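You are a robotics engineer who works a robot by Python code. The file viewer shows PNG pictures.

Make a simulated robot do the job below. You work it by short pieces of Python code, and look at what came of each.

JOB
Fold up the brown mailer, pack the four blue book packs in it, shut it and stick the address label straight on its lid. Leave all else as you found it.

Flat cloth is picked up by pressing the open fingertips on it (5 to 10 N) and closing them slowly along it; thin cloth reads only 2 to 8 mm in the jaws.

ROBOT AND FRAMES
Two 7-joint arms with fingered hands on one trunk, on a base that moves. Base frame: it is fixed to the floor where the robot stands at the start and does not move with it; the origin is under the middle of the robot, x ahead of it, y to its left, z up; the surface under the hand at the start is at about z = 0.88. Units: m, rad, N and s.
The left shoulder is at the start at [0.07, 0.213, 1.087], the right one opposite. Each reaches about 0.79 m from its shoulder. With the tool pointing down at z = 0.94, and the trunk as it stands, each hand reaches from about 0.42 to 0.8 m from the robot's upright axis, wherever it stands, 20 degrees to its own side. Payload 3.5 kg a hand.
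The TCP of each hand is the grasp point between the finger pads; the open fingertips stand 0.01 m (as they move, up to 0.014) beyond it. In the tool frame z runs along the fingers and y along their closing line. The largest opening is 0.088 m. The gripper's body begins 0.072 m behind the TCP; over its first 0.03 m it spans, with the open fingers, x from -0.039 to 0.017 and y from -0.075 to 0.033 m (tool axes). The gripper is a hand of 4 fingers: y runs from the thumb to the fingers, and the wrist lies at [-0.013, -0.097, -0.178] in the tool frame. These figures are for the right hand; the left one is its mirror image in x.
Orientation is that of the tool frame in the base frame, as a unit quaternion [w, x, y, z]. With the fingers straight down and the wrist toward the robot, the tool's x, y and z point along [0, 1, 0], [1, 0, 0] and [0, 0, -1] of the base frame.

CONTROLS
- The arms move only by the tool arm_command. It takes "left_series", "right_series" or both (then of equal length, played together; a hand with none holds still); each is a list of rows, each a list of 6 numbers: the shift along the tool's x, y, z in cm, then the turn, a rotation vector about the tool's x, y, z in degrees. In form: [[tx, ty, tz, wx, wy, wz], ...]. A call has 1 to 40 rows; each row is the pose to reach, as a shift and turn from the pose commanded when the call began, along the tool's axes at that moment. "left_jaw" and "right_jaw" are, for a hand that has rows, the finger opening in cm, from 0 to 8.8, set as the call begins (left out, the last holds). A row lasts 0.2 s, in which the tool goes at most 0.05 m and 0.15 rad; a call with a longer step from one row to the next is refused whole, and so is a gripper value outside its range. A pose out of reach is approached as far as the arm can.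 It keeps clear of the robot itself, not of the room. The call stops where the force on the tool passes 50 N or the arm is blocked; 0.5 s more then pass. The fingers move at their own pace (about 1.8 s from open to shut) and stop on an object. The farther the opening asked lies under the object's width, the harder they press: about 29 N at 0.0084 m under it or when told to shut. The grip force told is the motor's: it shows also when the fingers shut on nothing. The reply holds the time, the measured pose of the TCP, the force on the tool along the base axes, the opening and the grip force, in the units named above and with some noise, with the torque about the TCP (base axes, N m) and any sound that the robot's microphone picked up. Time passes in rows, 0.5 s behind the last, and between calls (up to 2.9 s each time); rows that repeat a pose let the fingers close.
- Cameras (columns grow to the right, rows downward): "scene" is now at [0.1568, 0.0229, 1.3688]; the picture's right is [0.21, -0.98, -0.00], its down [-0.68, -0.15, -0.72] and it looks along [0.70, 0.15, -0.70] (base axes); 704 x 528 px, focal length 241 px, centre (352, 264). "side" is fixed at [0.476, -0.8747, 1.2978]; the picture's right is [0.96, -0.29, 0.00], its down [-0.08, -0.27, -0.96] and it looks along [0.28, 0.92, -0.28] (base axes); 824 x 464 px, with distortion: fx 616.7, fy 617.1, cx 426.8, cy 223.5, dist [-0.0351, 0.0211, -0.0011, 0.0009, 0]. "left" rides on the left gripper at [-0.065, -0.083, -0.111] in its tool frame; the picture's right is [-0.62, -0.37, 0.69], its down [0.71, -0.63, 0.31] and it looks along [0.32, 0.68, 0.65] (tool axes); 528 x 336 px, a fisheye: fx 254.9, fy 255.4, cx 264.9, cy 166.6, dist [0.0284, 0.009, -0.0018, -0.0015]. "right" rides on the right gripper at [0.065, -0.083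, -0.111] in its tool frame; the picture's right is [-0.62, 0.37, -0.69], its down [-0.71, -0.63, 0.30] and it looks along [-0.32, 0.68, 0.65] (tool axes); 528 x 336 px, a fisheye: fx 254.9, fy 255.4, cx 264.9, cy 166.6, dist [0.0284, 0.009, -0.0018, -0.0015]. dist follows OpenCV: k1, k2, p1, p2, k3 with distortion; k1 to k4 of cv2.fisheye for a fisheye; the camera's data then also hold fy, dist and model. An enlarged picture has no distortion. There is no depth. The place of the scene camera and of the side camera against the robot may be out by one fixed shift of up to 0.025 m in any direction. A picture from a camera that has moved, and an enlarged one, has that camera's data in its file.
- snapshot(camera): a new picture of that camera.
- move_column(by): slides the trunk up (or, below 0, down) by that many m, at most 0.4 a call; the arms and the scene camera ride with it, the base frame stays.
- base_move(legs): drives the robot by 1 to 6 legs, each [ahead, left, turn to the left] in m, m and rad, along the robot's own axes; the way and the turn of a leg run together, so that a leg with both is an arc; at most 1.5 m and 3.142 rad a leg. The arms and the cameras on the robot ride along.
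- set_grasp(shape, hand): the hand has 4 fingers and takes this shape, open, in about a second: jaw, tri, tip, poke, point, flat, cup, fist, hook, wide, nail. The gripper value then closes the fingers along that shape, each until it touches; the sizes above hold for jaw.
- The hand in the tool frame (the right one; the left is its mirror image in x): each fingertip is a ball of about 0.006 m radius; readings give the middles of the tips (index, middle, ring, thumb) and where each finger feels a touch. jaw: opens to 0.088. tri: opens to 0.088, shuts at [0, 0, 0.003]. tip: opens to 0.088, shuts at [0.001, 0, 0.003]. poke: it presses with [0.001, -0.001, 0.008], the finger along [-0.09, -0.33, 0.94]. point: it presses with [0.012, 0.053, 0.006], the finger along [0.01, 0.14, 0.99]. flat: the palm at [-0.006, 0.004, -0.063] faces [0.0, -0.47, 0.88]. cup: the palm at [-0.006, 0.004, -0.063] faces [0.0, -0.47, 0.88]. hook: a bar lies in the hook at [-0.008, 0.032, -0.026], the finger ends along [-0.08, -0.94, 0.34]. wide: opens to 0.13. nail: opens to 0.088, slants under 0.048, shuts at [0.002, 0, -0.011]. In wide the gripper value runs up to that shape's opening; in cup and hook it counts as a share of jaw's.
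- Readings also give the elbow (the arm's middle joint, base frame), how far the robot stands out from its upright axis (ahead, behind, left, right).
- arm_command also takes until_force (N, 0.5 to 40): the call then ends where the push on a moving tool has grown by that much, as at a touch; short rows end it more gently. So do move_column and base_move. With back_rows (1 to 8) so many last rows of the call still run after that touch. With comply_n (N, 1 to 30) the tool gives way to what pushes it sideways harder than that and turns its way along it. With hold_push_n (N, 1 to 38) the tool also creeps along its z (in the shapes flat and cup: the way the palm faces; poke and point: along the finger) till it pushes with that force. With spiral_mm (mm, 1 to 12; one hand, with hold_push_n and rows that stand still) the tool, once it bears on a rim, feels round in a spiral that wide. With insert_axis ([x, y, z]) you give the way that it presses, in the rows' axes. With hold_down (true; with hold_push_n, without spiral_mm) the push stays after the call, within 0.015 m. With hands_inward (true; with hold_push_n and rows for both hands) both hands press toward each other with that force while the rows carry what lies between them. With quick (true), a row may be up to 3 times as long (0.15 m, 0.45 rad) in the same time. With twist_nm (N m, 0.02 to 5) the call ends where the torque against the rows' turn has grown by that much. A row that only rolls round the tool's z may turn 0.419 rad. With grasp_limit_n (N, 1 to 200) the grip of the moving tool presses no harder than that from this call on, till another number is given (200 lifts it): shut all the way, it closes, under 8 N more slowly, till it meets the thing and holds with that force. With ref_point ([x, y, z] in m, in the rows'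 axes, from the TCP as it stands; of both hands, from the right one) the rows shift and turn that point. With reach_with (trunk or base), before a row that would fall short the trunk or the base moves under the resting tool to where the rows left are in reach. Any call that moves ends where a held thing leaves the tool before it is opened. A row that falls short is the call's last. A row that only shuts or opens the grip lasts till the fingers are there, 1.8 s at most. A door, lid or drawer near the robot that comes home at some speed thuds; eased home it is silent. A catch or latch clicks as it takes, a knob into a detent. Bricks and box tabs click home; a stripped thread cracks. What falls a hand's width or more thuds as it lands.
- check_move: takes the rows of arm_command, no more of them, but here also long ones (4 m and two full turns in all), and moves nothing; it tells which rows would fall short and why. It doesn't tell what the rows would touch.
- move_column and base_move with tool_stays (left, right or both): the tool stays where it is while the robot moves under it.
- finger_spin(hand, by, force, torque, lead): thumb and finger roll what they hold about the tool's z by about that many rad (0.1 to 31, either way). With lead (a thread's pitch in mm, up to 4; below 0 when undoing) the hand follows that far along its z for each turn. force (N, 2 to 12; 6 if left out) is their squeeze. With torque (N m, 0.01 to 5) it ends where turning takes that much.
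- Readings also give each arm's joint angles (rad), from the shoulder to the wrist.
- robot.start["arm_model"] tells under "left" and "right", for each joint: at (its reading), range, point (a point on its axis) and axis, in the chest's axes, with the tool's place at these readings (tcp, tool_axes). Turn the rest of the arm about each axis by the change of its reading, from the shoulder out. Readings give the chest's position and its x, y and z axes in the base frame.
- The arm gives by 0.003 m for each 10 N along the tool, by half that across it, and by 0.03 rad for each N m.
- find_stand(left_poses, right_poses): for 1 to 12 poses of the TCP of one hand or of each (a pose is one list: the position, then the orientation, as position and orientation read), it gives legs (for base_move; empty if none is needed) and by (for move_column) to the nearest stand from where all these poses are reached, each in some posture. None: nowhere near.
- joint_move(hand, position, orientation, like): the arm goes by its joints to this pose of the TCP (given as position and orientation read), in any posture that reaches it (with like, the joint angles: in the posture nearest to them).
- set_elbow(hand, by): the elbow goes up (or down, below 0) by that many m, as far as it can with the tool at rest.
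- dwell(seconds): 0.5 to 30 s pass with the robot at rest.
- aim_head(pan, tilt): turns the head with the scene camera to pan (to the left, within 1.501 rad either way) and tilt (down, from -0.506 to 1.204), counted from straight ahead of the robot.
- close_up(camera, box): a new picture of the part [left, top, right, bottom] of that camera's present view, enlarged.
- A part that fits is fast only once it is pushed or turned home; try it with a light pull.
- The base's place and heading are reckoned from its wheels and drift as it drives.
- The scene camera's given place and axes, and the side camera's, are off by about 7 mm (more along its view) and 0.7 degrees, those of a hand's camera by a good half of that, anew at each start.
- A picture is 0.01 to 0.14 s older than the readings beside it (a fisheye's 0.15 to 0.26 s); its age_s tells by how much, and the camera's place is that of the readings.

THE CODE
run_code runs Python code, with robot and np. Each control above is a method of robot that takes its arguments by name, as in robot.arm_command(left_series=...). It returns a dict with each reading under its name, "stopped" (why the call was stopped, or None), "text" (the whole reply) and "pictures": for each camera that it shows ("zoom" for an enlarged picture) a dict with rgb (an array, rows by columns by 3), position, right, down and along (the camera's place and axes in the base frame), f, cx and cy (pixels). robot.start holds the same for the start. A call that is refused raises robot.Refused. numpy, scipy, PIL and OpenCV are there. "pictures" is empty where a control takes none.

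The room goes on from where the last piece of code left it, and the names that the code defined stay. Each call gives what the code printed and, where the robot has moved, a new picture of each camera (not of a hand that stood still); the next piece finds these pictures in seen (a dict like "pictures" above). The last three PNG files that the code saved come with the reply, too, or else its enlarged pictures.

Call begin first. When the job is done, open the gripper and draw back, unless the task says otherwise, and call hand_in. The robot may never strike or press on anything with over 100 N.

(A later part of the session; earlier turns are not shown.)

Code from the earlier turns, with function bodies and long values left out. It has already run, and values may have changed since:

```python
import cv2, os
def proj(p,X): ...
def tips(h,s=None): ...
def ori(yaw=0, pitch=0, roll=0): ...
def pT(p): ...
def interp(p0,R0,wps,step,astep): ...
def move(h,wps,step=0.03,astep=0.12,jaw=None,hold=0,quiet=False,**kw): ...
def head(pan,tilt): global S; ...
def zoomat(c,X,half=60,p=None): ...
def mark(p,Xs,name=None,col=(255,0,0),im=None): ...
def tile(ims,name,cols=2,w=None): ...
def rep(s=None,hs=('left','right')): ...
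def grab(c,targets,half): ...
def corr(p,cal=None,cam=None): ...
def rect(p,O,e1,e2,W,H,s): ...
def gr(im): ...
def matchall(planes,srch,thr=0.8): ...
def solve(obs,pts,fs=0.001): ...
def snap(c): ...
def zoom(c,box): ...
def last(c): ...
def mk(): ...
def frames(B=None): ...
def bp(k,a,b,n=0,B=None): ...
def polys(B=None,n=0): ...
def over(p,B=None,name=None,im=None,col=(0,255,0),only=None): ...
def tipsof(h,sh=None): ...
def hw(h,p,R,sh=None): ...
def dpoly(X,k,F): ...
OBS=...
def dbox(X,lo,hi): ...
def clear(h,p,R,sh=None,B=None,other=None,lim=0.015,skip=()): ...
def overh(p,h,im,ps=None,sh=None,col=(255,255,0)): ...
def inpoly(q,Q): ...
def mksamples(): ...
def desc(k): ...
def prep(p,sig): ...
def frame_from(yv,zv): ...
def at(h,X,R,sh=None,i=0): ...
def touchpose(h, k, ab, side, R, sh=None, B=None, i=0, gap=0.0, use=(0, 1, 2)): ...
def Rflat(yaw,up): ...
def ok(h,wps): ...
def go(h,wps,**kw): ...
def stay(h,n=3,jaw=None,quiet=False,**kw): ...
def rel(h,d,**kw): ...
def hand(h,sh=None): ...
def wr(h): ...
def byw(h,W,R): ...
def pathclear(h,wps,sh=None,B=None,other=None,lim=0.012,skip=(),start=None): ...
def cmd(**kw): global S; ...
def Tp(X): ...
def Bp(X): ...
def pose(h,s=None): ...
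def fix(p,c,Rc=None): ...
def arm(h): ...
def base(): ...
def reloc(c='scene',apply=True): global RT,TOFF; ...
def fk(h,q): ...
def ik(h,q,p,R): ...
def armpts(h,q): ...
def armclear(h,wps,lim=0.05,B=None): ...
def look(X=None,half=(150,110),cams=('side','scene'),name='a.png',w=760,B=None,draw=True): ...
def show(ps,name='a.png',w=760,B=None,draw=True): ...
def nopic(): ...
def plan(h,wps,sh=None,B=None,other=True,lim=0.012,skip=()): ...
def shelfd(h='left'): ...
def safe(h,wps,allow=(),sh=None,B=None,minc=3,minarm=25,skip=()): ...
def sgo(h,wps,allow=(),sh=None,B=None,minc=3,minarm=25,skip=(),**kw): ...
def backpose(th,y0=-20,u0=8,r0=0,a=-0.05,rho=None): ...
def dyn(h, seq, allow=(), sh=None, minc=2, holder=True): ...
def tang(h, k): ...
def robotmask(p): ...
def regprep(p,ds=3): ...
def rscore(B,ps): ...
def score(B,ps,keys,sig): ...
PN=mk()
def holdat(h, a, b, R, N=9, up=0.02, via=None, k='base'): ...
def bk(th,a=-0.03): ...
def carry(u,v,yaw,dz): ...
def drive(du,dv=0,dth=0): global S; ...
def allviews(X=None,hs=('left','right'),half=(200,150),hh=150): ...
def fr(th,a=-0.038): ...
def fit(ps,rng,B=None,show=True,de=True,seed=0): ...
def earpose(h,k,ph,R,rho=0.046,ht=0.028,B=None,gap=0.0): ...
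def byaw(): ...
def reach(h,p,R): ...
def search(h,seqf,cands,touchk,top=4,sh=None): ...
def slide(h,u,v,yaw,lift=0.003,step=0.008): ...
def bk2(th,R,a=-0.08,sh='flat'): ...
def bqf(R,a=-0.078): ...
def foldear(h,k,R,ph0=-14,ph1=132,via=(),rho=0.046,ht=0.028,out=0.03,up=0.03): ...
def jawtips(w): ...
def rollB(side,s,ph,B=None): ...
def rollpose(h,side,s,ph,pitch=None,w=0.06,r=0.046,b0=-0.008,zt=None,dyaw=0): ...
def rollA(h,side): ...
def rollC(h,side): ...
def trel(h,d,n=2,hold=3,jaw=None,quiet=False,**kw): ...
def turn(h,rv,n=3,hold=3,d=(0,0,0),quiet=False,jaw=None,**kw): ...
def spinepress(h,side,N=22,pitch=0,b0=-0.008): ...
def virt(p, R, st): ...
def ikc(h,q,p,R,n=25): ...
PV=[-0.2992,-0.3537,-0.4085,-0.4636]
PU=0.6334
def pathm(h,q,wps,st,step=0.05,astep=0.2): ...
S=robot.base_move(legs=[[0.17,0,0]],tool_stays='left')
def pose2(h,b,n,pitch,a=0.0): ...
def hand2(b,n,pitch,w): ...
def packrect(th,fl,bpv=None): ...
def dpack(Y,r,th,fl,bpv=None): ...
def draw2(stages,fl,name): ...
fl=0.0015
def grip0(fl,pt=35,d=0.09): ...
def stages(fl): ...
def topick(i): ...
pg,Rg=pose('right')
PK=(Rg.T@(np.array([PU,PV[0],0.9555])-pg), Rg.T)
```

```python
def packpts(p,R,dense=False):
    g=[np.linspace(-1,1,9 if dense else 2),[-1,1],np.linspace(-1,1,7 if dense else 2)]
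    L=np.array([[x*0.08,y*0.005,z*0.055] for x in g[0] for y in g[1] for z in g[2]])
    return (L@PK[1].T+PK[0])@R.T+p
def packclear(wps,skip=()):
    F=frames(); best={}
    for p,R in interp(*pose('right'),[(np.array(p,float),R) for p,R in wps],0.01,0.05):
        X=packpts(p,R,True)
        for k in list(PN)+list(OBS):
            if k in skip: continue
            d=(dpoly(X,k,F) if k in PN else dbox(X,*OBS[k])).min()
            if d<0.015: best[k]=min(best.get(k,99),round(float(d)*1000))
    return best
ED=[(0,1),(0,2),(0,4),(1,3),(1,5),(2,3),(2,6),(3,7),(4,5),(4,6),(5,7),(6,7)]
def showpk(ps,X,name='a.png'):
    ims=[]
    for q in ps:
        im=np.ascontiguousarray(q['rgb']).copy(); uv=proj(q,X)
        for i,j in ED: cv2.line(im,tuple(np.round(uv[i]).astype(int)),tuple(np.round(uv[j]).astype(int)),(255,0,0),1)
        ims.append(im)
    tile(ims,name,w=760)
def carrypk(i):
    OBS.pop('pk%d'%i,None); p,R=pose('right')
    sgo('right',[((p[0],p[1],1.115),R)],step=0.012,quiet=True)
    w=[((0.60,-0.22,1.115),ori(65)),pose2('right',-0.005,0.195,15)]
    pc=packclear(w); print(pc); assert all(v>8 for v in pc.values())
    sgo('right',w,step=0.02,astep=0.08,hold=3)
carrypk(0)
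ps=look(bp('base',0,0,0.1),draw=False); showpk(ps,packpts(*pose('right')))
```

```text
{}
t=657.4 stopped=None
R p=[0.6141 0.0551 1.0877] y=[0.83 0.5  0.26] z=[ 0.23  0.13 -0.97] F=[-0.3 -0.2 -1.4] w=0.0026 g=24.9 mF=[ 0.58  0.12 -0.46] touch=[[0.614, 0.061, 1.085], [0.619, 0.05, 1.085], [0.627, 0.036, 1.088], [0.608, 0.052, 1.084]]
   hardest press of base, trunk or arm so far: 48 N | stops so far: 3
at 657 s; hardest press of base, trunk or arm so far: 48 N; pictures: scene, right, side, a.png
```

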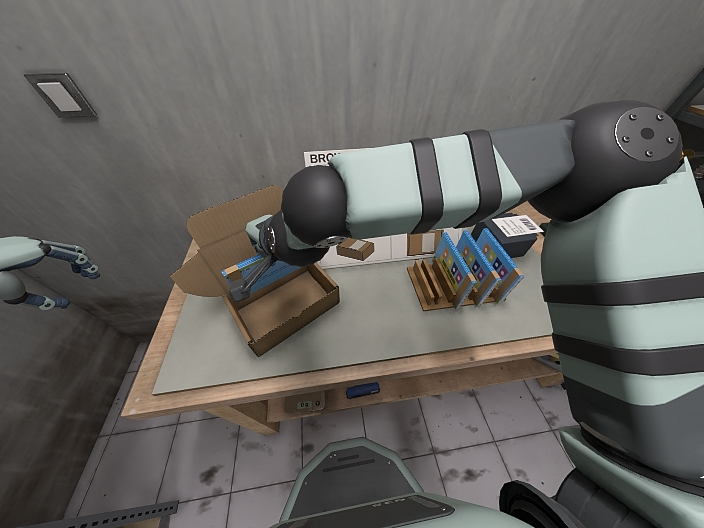

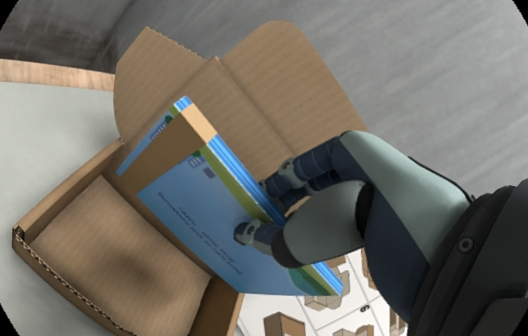

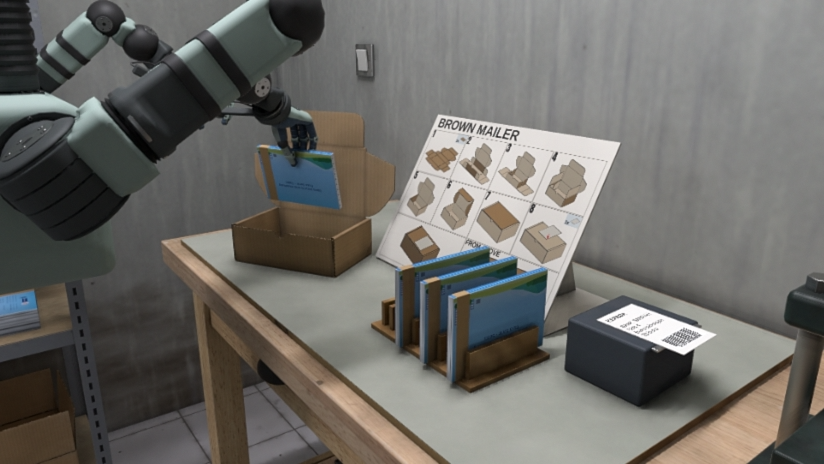

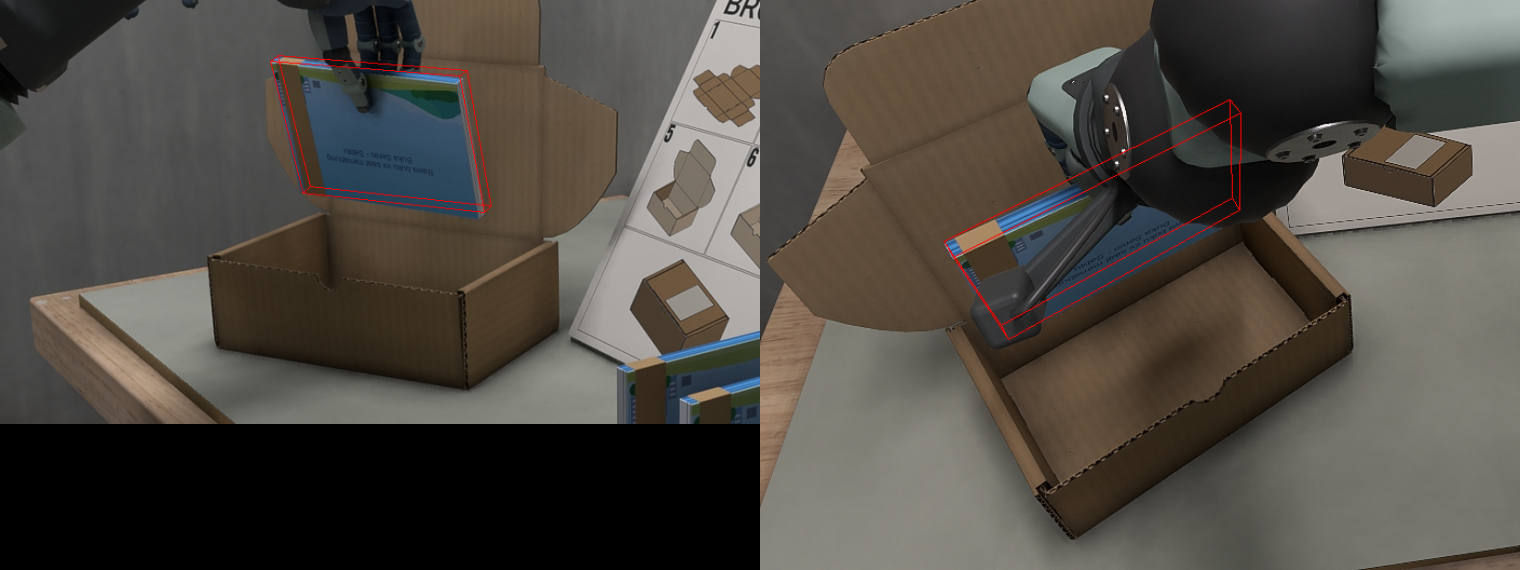

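```python
def inpk(i):
    fl=0.0015+0.010*i; b_,n_,pt,_=grip0(fl)
    w=[pose2('right',b_-0.008,n_+0.055,30),pose2('right',b_-0.004,n_+0.010,pt)]
    print(packclear(w)); sgo('right',w,step=0.012,astep=0.06,hold=3)
inpk(0)
ps=allviews(bp('base',0,0.02,0.04),hs=('right',)); showpk(ps,packpts(*pose('right')))
```

```text
{'back': 10, 'base': 10, 'mat': 13}
t=660.4 stopped=None
R p=[0.6244 0.0602 0.9823] y=[0.7  0.42 0.57] z=[ 0.49  0.3  -0.82] F=[-0.1 -0.2 -0.5] w=0.0019 g=24.9 mF=[ 0.02  0.29 -0.55] touch=[[0.625, 0.066, 0.981], [0.631, 0.052, 0.981], [0.634, 0.041, 0.982], [0.62, 0.057, 0.975]]
   hardest press of base, trunk or arm so far: 48 N | stops so far: 3
at 660 s; hardest press of base, trunk or arm so far: 48 N; pictures: scene, right, side, a.png
```

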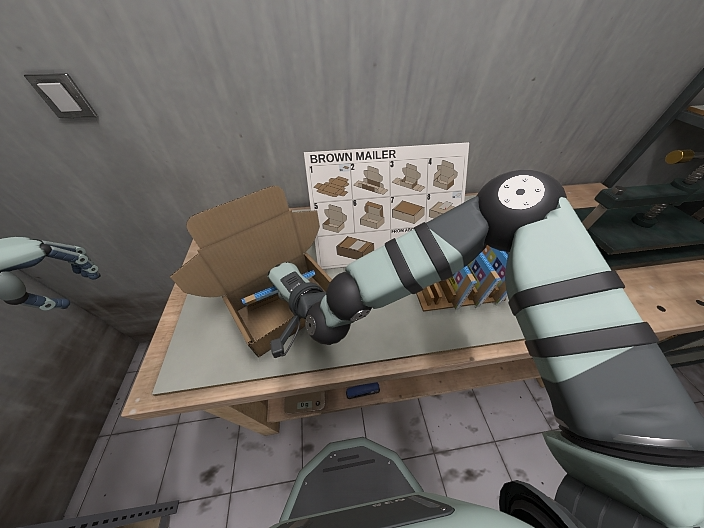

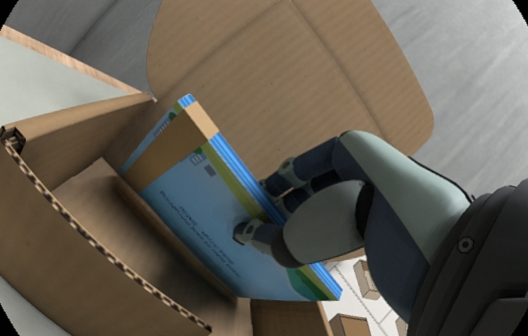

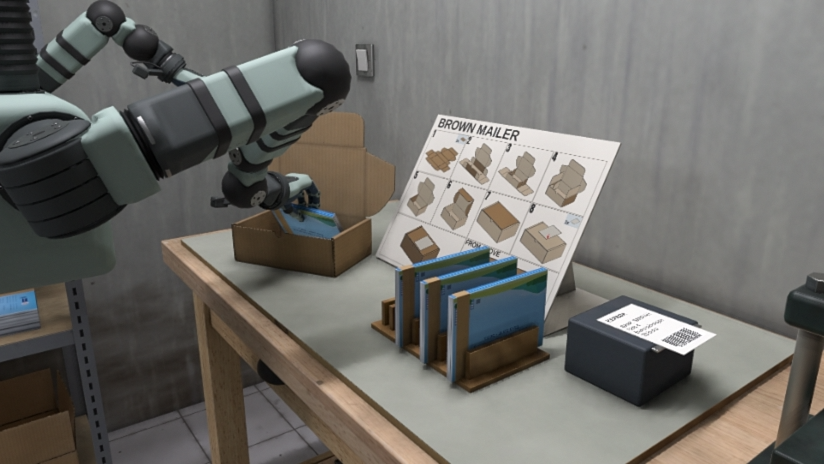

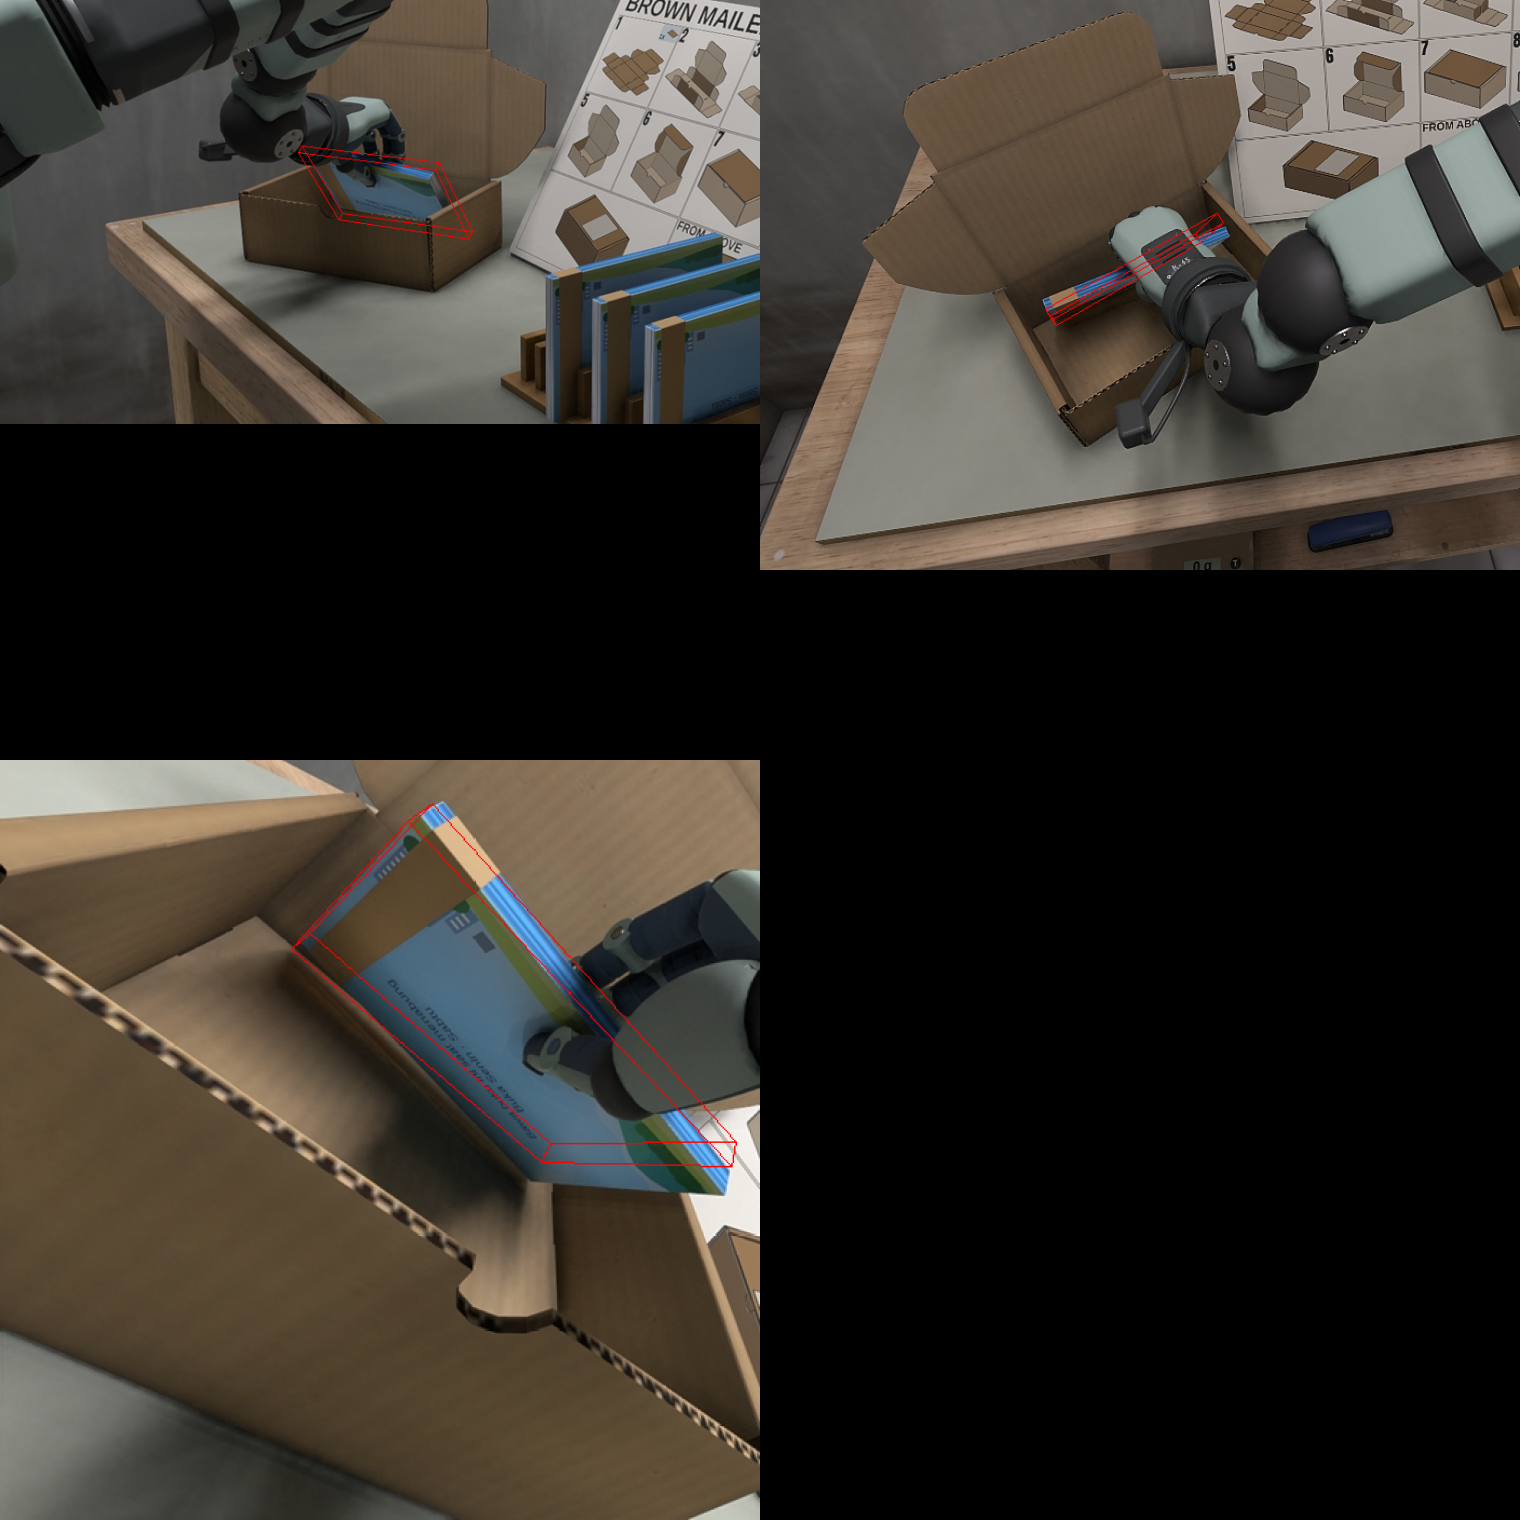

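```python
def setpk(i):
    fl=0.0015+0.010*i; b_,n_,pt,_=grip0(fl)
    move('right',[pose2('right',b_-0.001,n_+0.003,pt)],step=0.003,hold=3)
def laypk(i,ks):
    fl=0.0015+0.010*i
    for k in ks:
        b_,n_,pt,w_=stages(fl)[k]
        move('right',[pose2('right',b_,n_,pt)],jaw=w_,step=0.004 if k<3 else 0.002,astep=0.05,hold=2)
setpk(0); laypk(0,[0,1])
ps=allviews(bp('base',0,0.0,0.04),hs=('right',),half=(130,90)); show(ps,draw=False,w=600)
```

```text
t=661.7 stopped=None
R p=[0.6277 0.062  0.9748] y=[0.7  0.42 0.57] z=[ 0.49  0.29 -0.82] F=[-0.9 -0.7  0.2] w=0.0019 g=25.0 mF=[-0.86 -0.32  0.68] touch=[[0.628, 0.069, 0.974], [0.635, 0.053, 0.973], [0.638, 0.042, 0.975], [0.622, 0.059, 0.967]]
   hardest press of base, trunk or arm so far: 48 N | stops so far: 3
t=663.2 stopped=None
R p=[0.6214 0.0615 0.9633] y=[0.76 0.45 0.47] z=[ 0.4   0.24 -0.88] F=[ 0.1 -0.1  0. ] w=0.0330 g=0.1 mF=[-0.32  0.    0.1 ] touch=[None, None, None, [0.597, 0.046, 0.967]]
   hardest press of base, trunk or arm so far: 48 N | stops so far: 3
t=664.8 stopped=None
R p=[0.6228 0.0608 0.9509] y=[0.81 0.48 0.35] z=[ 0.3   0.18 -0.94] F=[-0.4 -0.3 -0.7] w=0.0514 g=0.0 mF=[-0.33 -0.96 -0.07] touch=[None, None, None, [0.594, 0.043, 0.952]]
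   hardest press of base, trunk or arm so far: 48 N | stops so far: 3
at 665 s; hardest press of base, trunk or arm so far: 48 N; pictures: scene, right, side, a.png
```

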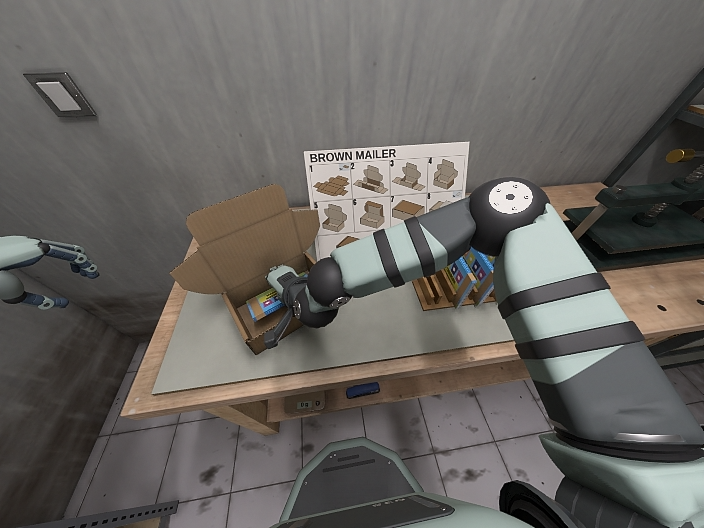

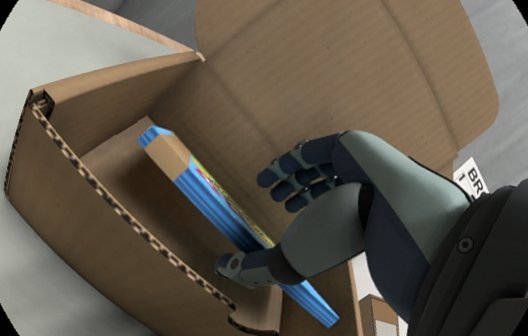

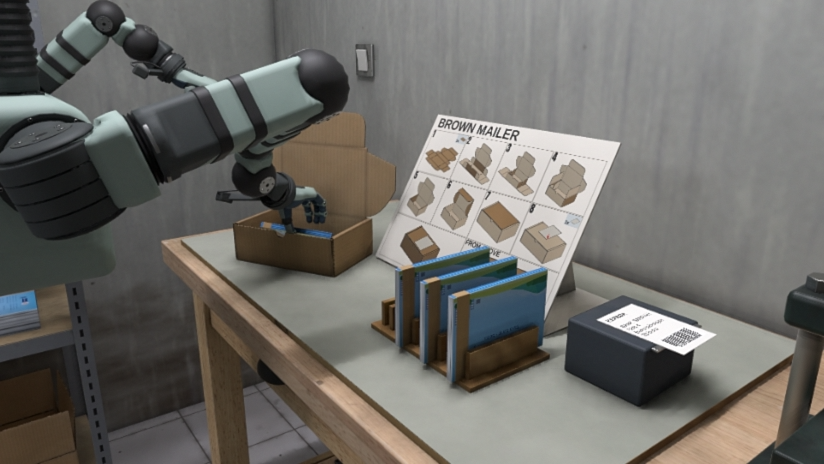

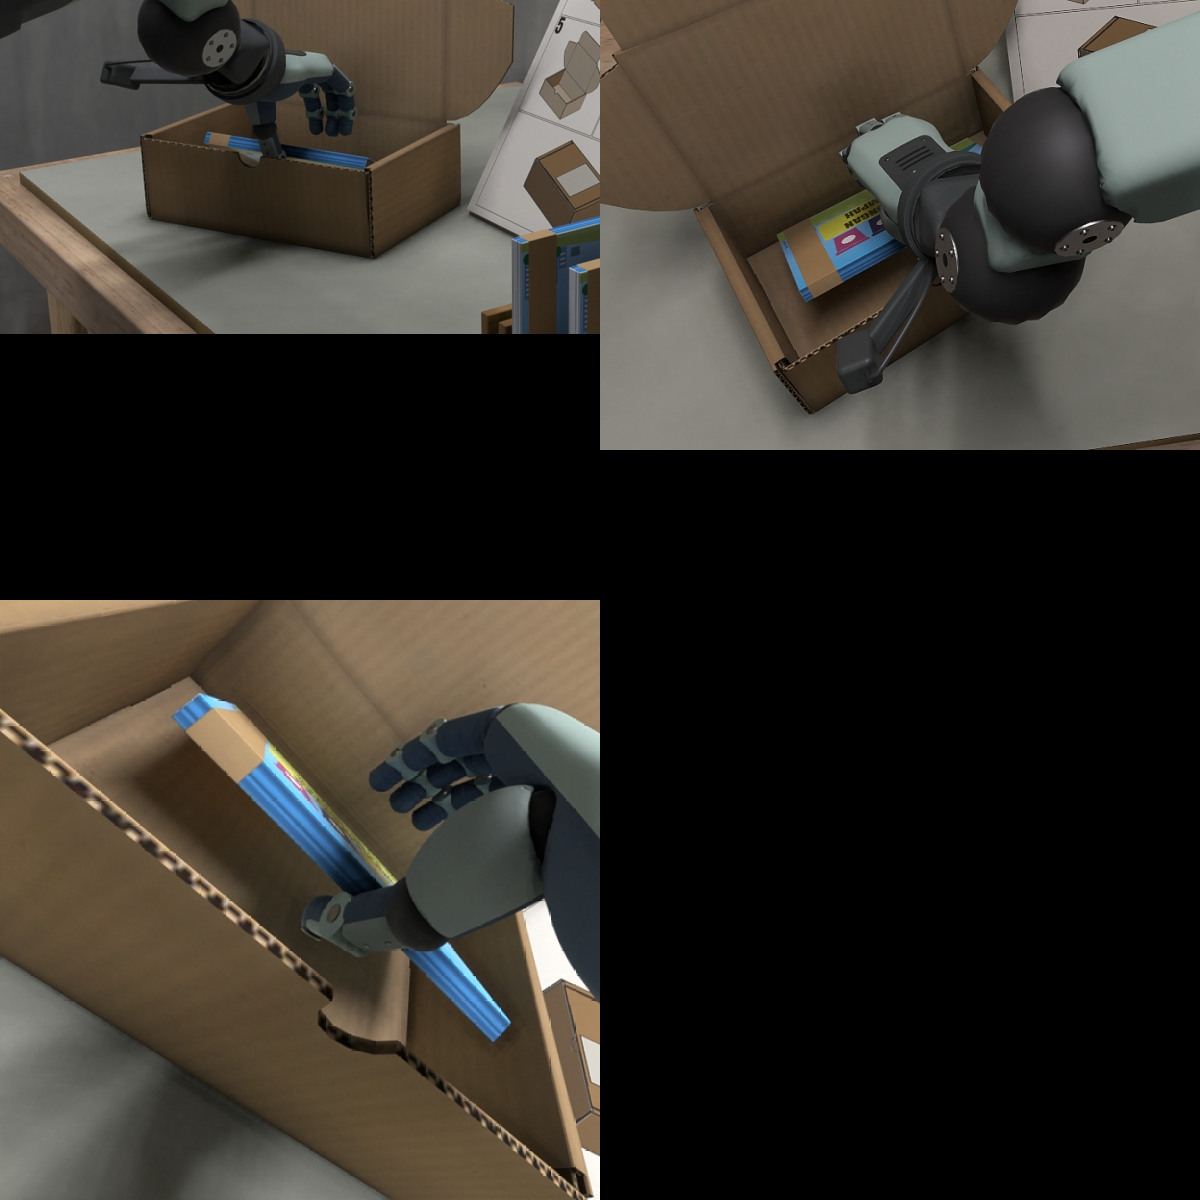

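```python
fit(ps[:2],{'u':0.008,'v':0.008,'yaw':4})
laypk(0,[2,3,4,5])
ps=allviews(bp('base',0,0.0,0.04),hs=('right',),half=(130,90)); show(ps,draw=False,w=600)
```

```text
{'u': 0.6232, 'v': 0.06, 'yaw': -59.9} [620. 620.]
t=666.4 stopped=None
R p=[0.6242 0.0618 0.9344] y=[0.84 0.49 0.24] z=[ 0.21  0.12 -0.97] F=[-0.2 -0.2 -1. ] w=0.0669 g=0.2 mF=[-0.5  -0.34 -0.24] touch=[None, None, None, [0.592, 0.044, 0.935]]
   hardest press of base, trunk or arm so far: 48 N | stops so far: 3
t=668.2 stopped=None
R p=[0.6255 0.0593 0.9237] y=[0.85 0.49 0.18] z=[ 0.16  0.1  -0.98] F=[-0.5  0.5  0.7] w=0.0733 g=0.1 mF=[-0.3  -0.16 -0.26]
   hardest press of base, trunk or arm so far: 48 N | stops so far: 3
t=669.8 stopped=None
R p=[0.6163 0.0563 0.9188] y=[0.85 0.49 0.16] z=[ 0.14  0.08 -0.99] F=[ 0.1  0.3 -0.1] w=0.0751 g=0.1 mF=[-0.05 -0.01  0.16]
   hardest press of base, trunk or arm so far: 48 N | stops so far: 3
t=670.7 stopped=None
R p=[0.6171 0.0551 0.9147] y=[0.86 0.5  0.12] z=[ 0.11  0.06 -0.99] F=[-0.4 -0.5 -0.2] w=0.0751 g=0.1 mF=[-0.02 -0.19 -0.1 ]
   hardest press of base, trunk or arm so far: 48 N | stops so far: 3
at 671 s; hardest press of base, trunk or arm so far: 48 N; pictures: scene, right, side, a.png
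```

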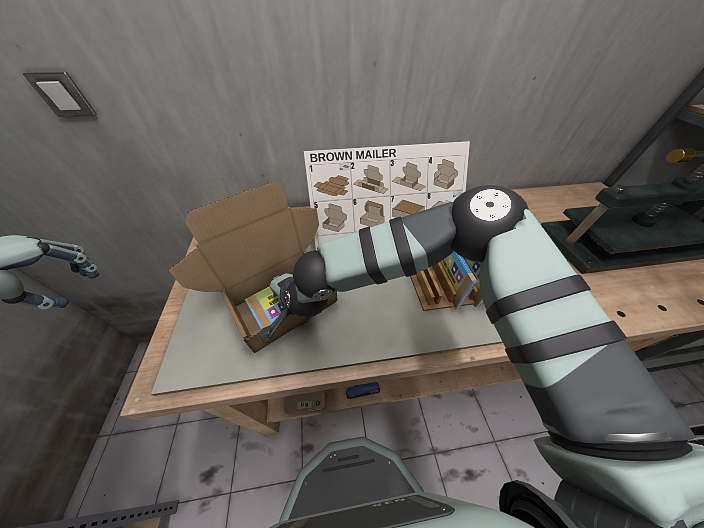

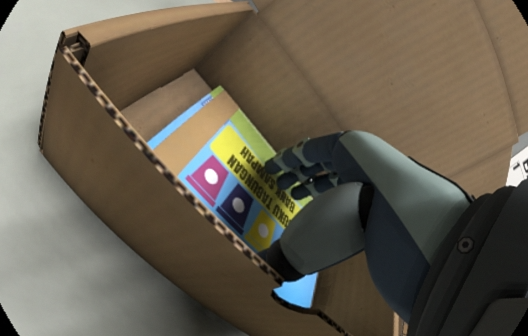

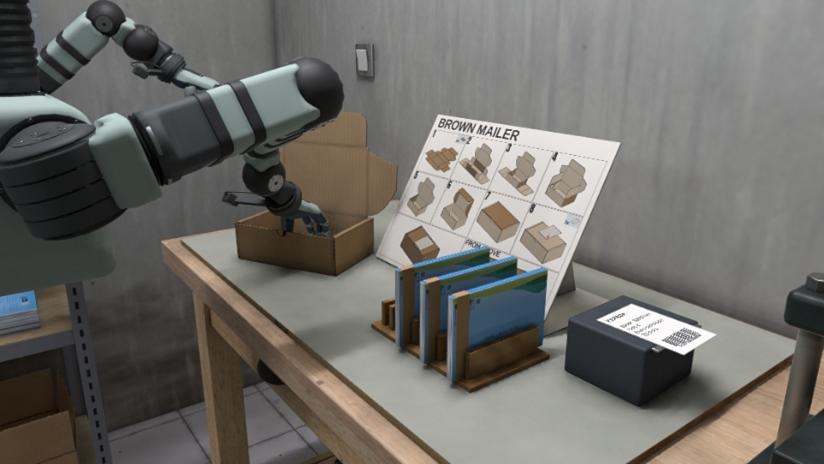

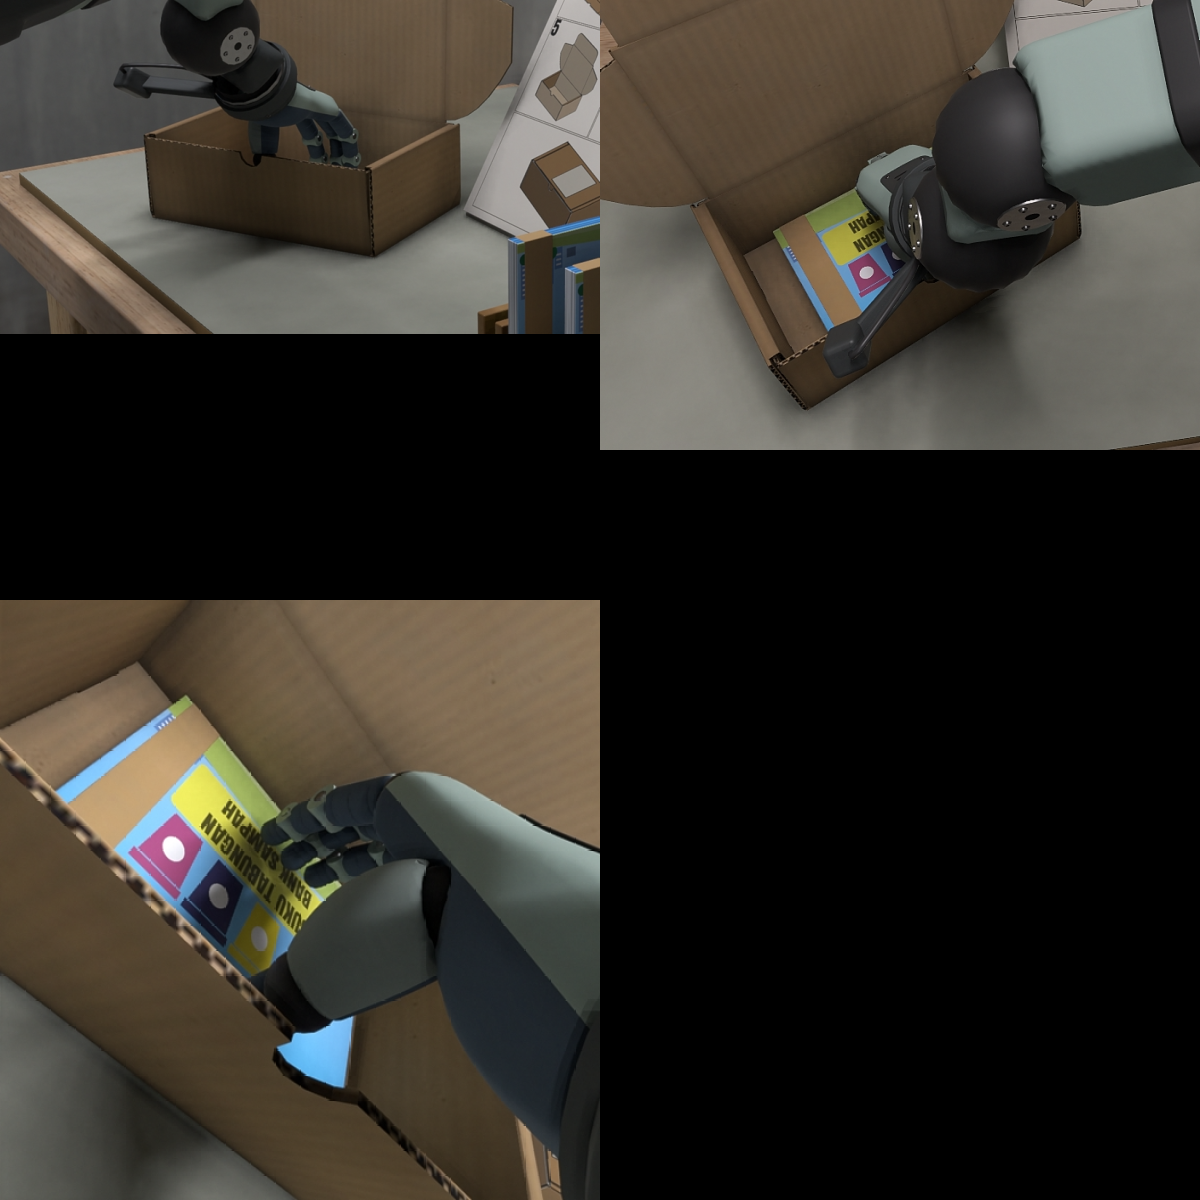

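```python
def outpk():
    p,R=pose('right')
    sgo('right',[(p+[0,0,0.03],R),pose2('right',-0.01,0.11,10),pose2('right',-0.03,0.19,5)],step=0.015,minc=-2,quiet=True)
    sgo('right',[((0.60,-0.22,1.10),ori(65))],jaw=0.036,quiet=True)
def topview(n,name='a.png'):
    ps=look(bp('base',0,0,0.05),half=(130,90),draw=False); fit(ps,{'u':0.008,'v':0.008,'yaw':4})
    X=np.array([bp('base',x*0.08,0.0677-0.055+y*0.055,0.0015+0.01*n-0.005+z*0.005) for x in(-1,1) for y in(-1,1) for z in(-1,1)])
    showpk(ps,X,name); return ps
outpk(); topick(1); ps=topview(1)
```

```text
plan right {'front': (8, 'tip3', 0)} {}
 plan right {'pk1': (10, 'tip3', 1)} {}
t=680.7 stopped=None
R p=[ 0.633  -0.3549  0.9932] y=[-0.  1.  0.] z=[ 0.  0. -1.] F=[-0.8 -0.1 -0.4] w=0.0363 g=0.1 mF=[ 0.09 -0.22  0.11]
   hardest press of base, trunk or arm so far: 48 N | stops so far: 3
{'u': 0.6265, 'v': 0.0616, 'yaw': -60.4} [934. 925.]
at 681 s; hardest press of base, trunk or arm so far: 48 N; pictures: scene, right, side, a.png
```

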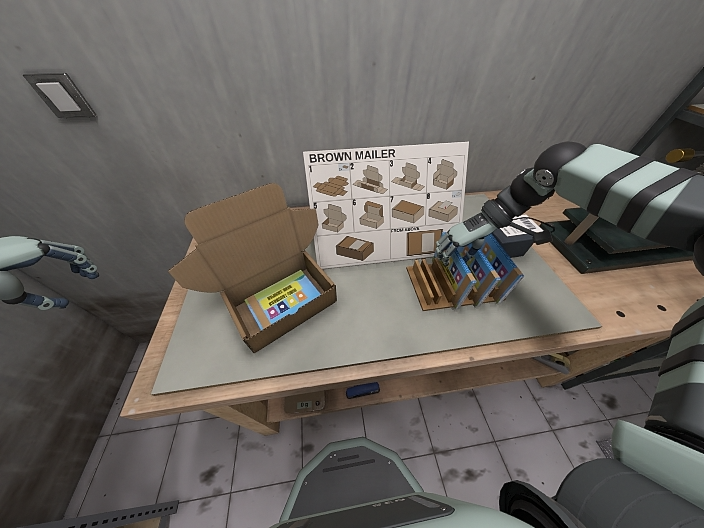

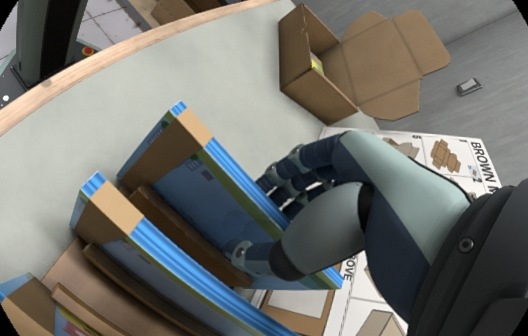

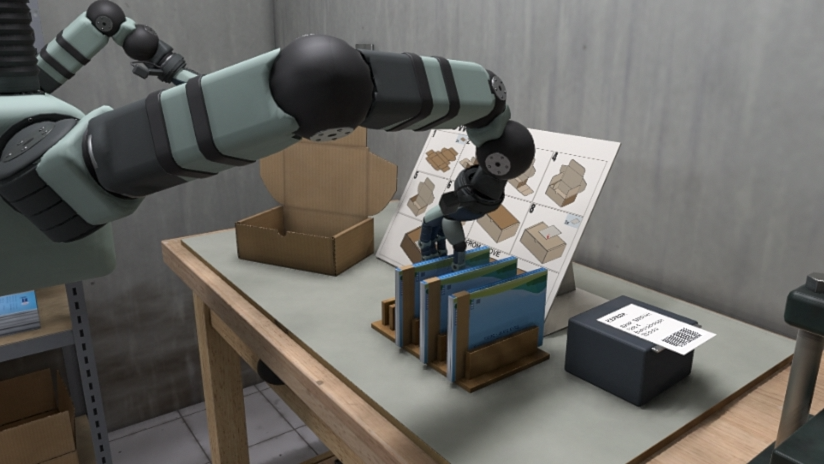

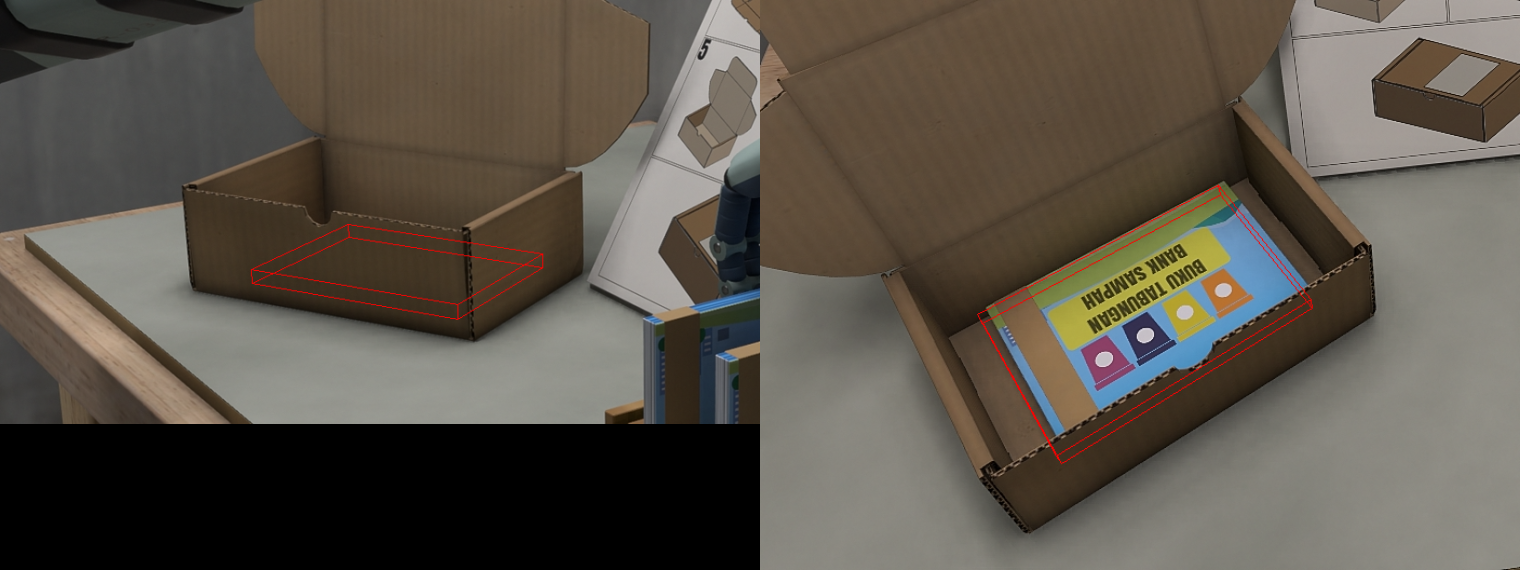

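```python
def grippk(i):
    global PK
    move('right',[((PU+0.002,PV[i],0.9905),ori(90))],step=0.003,hold=1,quiet=True)
    stay('right',7,jaw=0.0,grasp_limit_n=27)
    pg,Rg=pose('right'); PK=(Rg.T@(np.array([PU,PV[i],0.9555])-pg), Rg.T)
    assert S['right_touch'][3] is not None
grippk(1); carrypk(1); inpk(1)
ps=allviews(bp('base',0,0.02,0.04),hs=('right',),half=(130,90)); showpk(ps[1:],packpts(*pose('right')))
```

```text
t=684.1 stopped=None
R p=[ 0.6336 -0.3536  0.9899] y=[-0.  1.  0.] z=[-0.  0. -1.] F=[-0.5 -0.2 -0.7] w=0.0012 g=27.1 mF=[ 0.05  0.35 -0.01] touch=[[0.629, -0.352, 0.987], [0.646, -0.351, 0.987], [0.656, -0.352, 0.99], [0.633, -0.361, 0.988]]
   hardest press of base, trunk or arm so far: 48 N | stops so far: 3
{}
t=692.7 stopped=None
R p=[0.6239 0.0577 1.0908] y=[0.83 0.48 0.26] z=[ 0.23  0.13 -0.96] F=[-0.3  0.2 -1. ] w=0.0015 g=27.5 mF=[-0.06 -0.06 -0.73] touch=[[0.624, 0.064, 1.088], [0.63, 0.051, 1.088], [0.634, 0.039, 1.092], [0.618, 0.054, 1.087]]
   hardest press of base, trunk or arm so far: 48 N | stops so far: 3
{'back': 9}
t=695.2 stopped=None
R p=[0.6313 0.065  0.9889] y=[0.72 0.4  0.57] z=[ 0.49  0.28 -0.82] F=[-0.9 -0.9 -1.5] w=0.0015 g=27.2 mF=[-0.18  0.44 -1.01] touch=[[0.632, 0.072, 0.987], [0.638, 0.058, 0.987], [0.642, 0.045, 0.989], [0.626, 0.062, 0.983]]
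   hardest press of base, trunk or arm so far: 48 N | stops so far: 3
at 695 s; hardest press of base, trunk or arm so far: 48 N; pictures: scene, right, side, a.png
```

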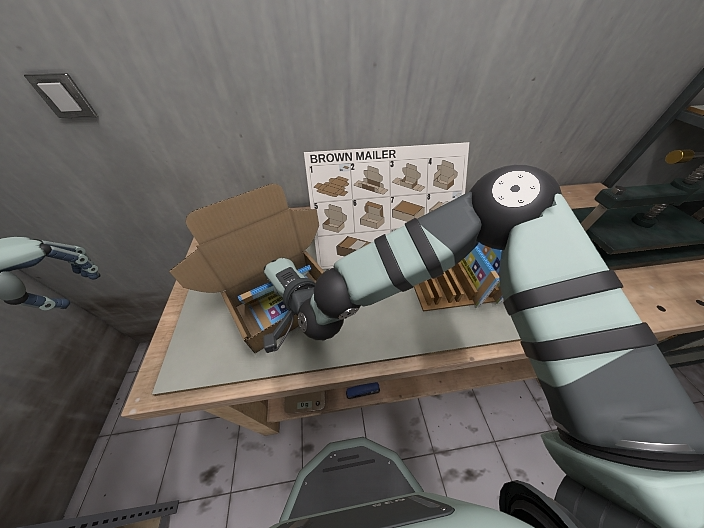

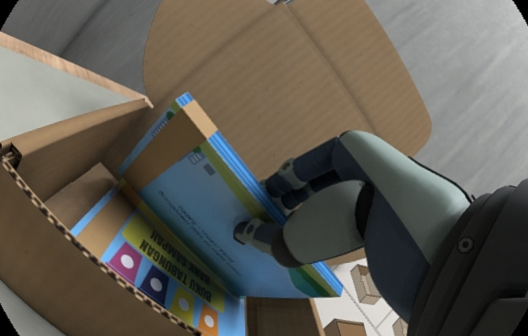

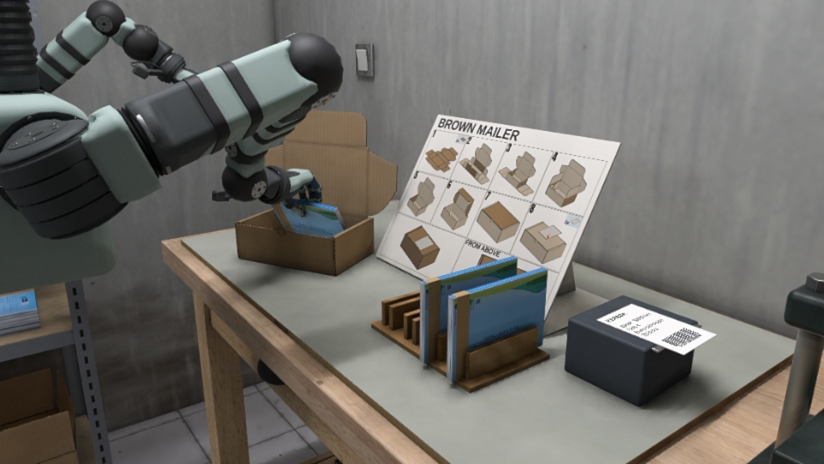

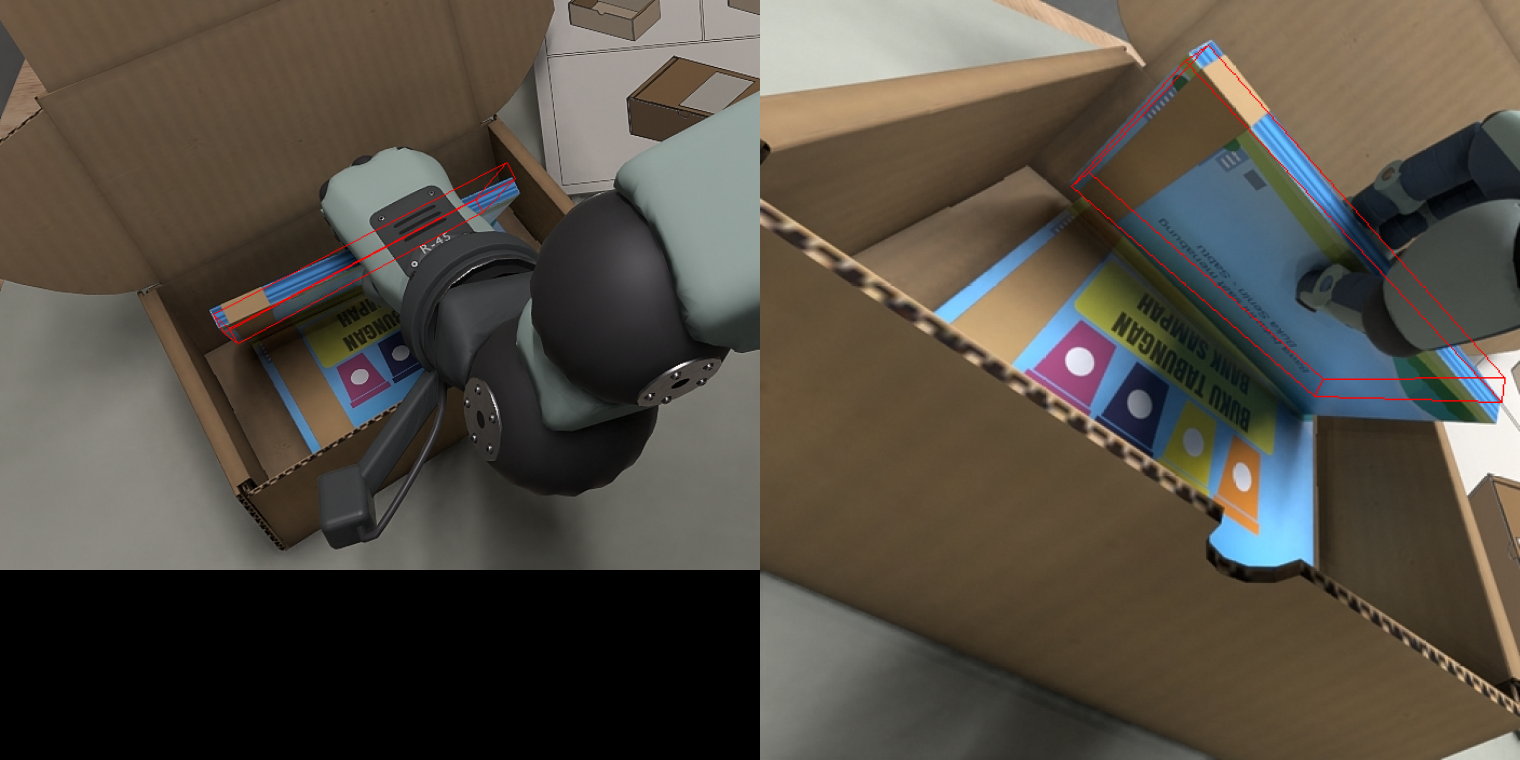

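```python
setpk(1); laypk(1,range(6)); outpk(); topick(2); ps=topview(2)
```

```text
t=696.3 stopped=None
R p=[0.6331 0.0643 0.9841] y=[0.71 0.4  0.58] z=[ 0.51  0.28 -0.81] F=[-0.5 -0.1  0.6] w=0.0015 g=27.2 mF=[-0.13 -0.04  0.16] touch=[[0.633, 0.07, 0.982], [0.639, 0.057, 0.982], [0.644, 0.045, 0.986], [0.628, 0.062, 0.978]]
   hardest press of base, trunk or arm so far: 48 N | stops so far: 3
t=697.8 stopped=None
R p=[0.6304 0.0644 0.9739] y=[0.77 0.44 0.47] z=[ 0.41  0.23 -0.88] F=[-0.4 -0.2 -0.2] w=0.0317 g=0.0 mF=[-0.19 -0.07 -0.29]
   hardest press of base, trunk or arm so far: 48 N | stops so far: 3
t=699.1 stopped=None
R p=[0.629  0.0638 0.96  ] y=[0.82 0.47 0.34] z=[ 0.3   0.17 -0.94] F=[-0.9  0.2 -0.1] w=0.0511 g=0.0 mF=[-0.4  -0.26 -0.28] touch=[None, None, None, [0.601, 0.048, 0.961]]
   hardest press of base, trunk or arm so far: 48 N | stops so far: 3
t=700.8 stopped=None
R p=[0.6295 0.0618 0.9459] y=[0.84 0.48 0.24] z=[ 0.21  0.12 -0.97] F=[-1.2  0.  -1.4] w=0.0679 g=0.0 mF=[-1.34 -0.4  -0.03] touch=[None, None, None, [0.597, 0.045, 0.944]]
   hardest press of base, trunk or arm so far: 48 N | stops so far: 3
t=702.9 stopped=None
R p=[0.625  0.0618 0.9348] y=[0.85 0.48 0.2 ] z=[ 0.17  0.1  -0.98] F=[0.5 0.4 0.1] w=0.0736 g=0.1 mF=[ 0.56 -0.1   0.36]
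   hardest press of base, trunk or arm so far: 48 N | stops so far: 3
t=704.4 stopped=None
R p=[0.6227 0.0593 0.9255] y=[0.86 0.49 0.16] z=[ 0.14  0.08 -0.99] F=[-0.4  0.   0.5] w=0.0760 g=0.0 mF=[ 0.04 -0.22 -0.31]
   hardest press of base, trunk or arm so far: 48 N | stops so far: 3
t=705.7 stopped=None
R p=[0.6188 0.0572 0.9264] y=[0.86 0.49 0.11] z=[ 0.1   0.06 -0.99] F=[0.5 0.2 0.5] w=0.0760 g=0.1 mF=[-0.03  0.29 -0.14]
   hardest press of base, trunk or arm so far: 48 N | stops so far: 3
 plan right {'front': (6, 'tip3', 0)} {}
 plan right {'pk2': (9, 'tip3', 2)} {}
t=715.7 stopped=None
R p=[ 0.6318 -0.4089  0.9897] y=[-0.  1. -0.] z=[-0. -0. -1.] F=[ 0.3 -1.   0.5] w=0.0359 g=0.0 mF=[ 0.03 -0.13  0.16]
   hardest press of base, trunk or arm so far: 48 N | stops so far: 3
{'u': 0.6297, 'v': 0.0632, 'yaw': -60.2} [944. 935.]
at 716 s; hardest press of base, trunk or arm so far: 48 N; pictures: scene, right, side, a.png
```

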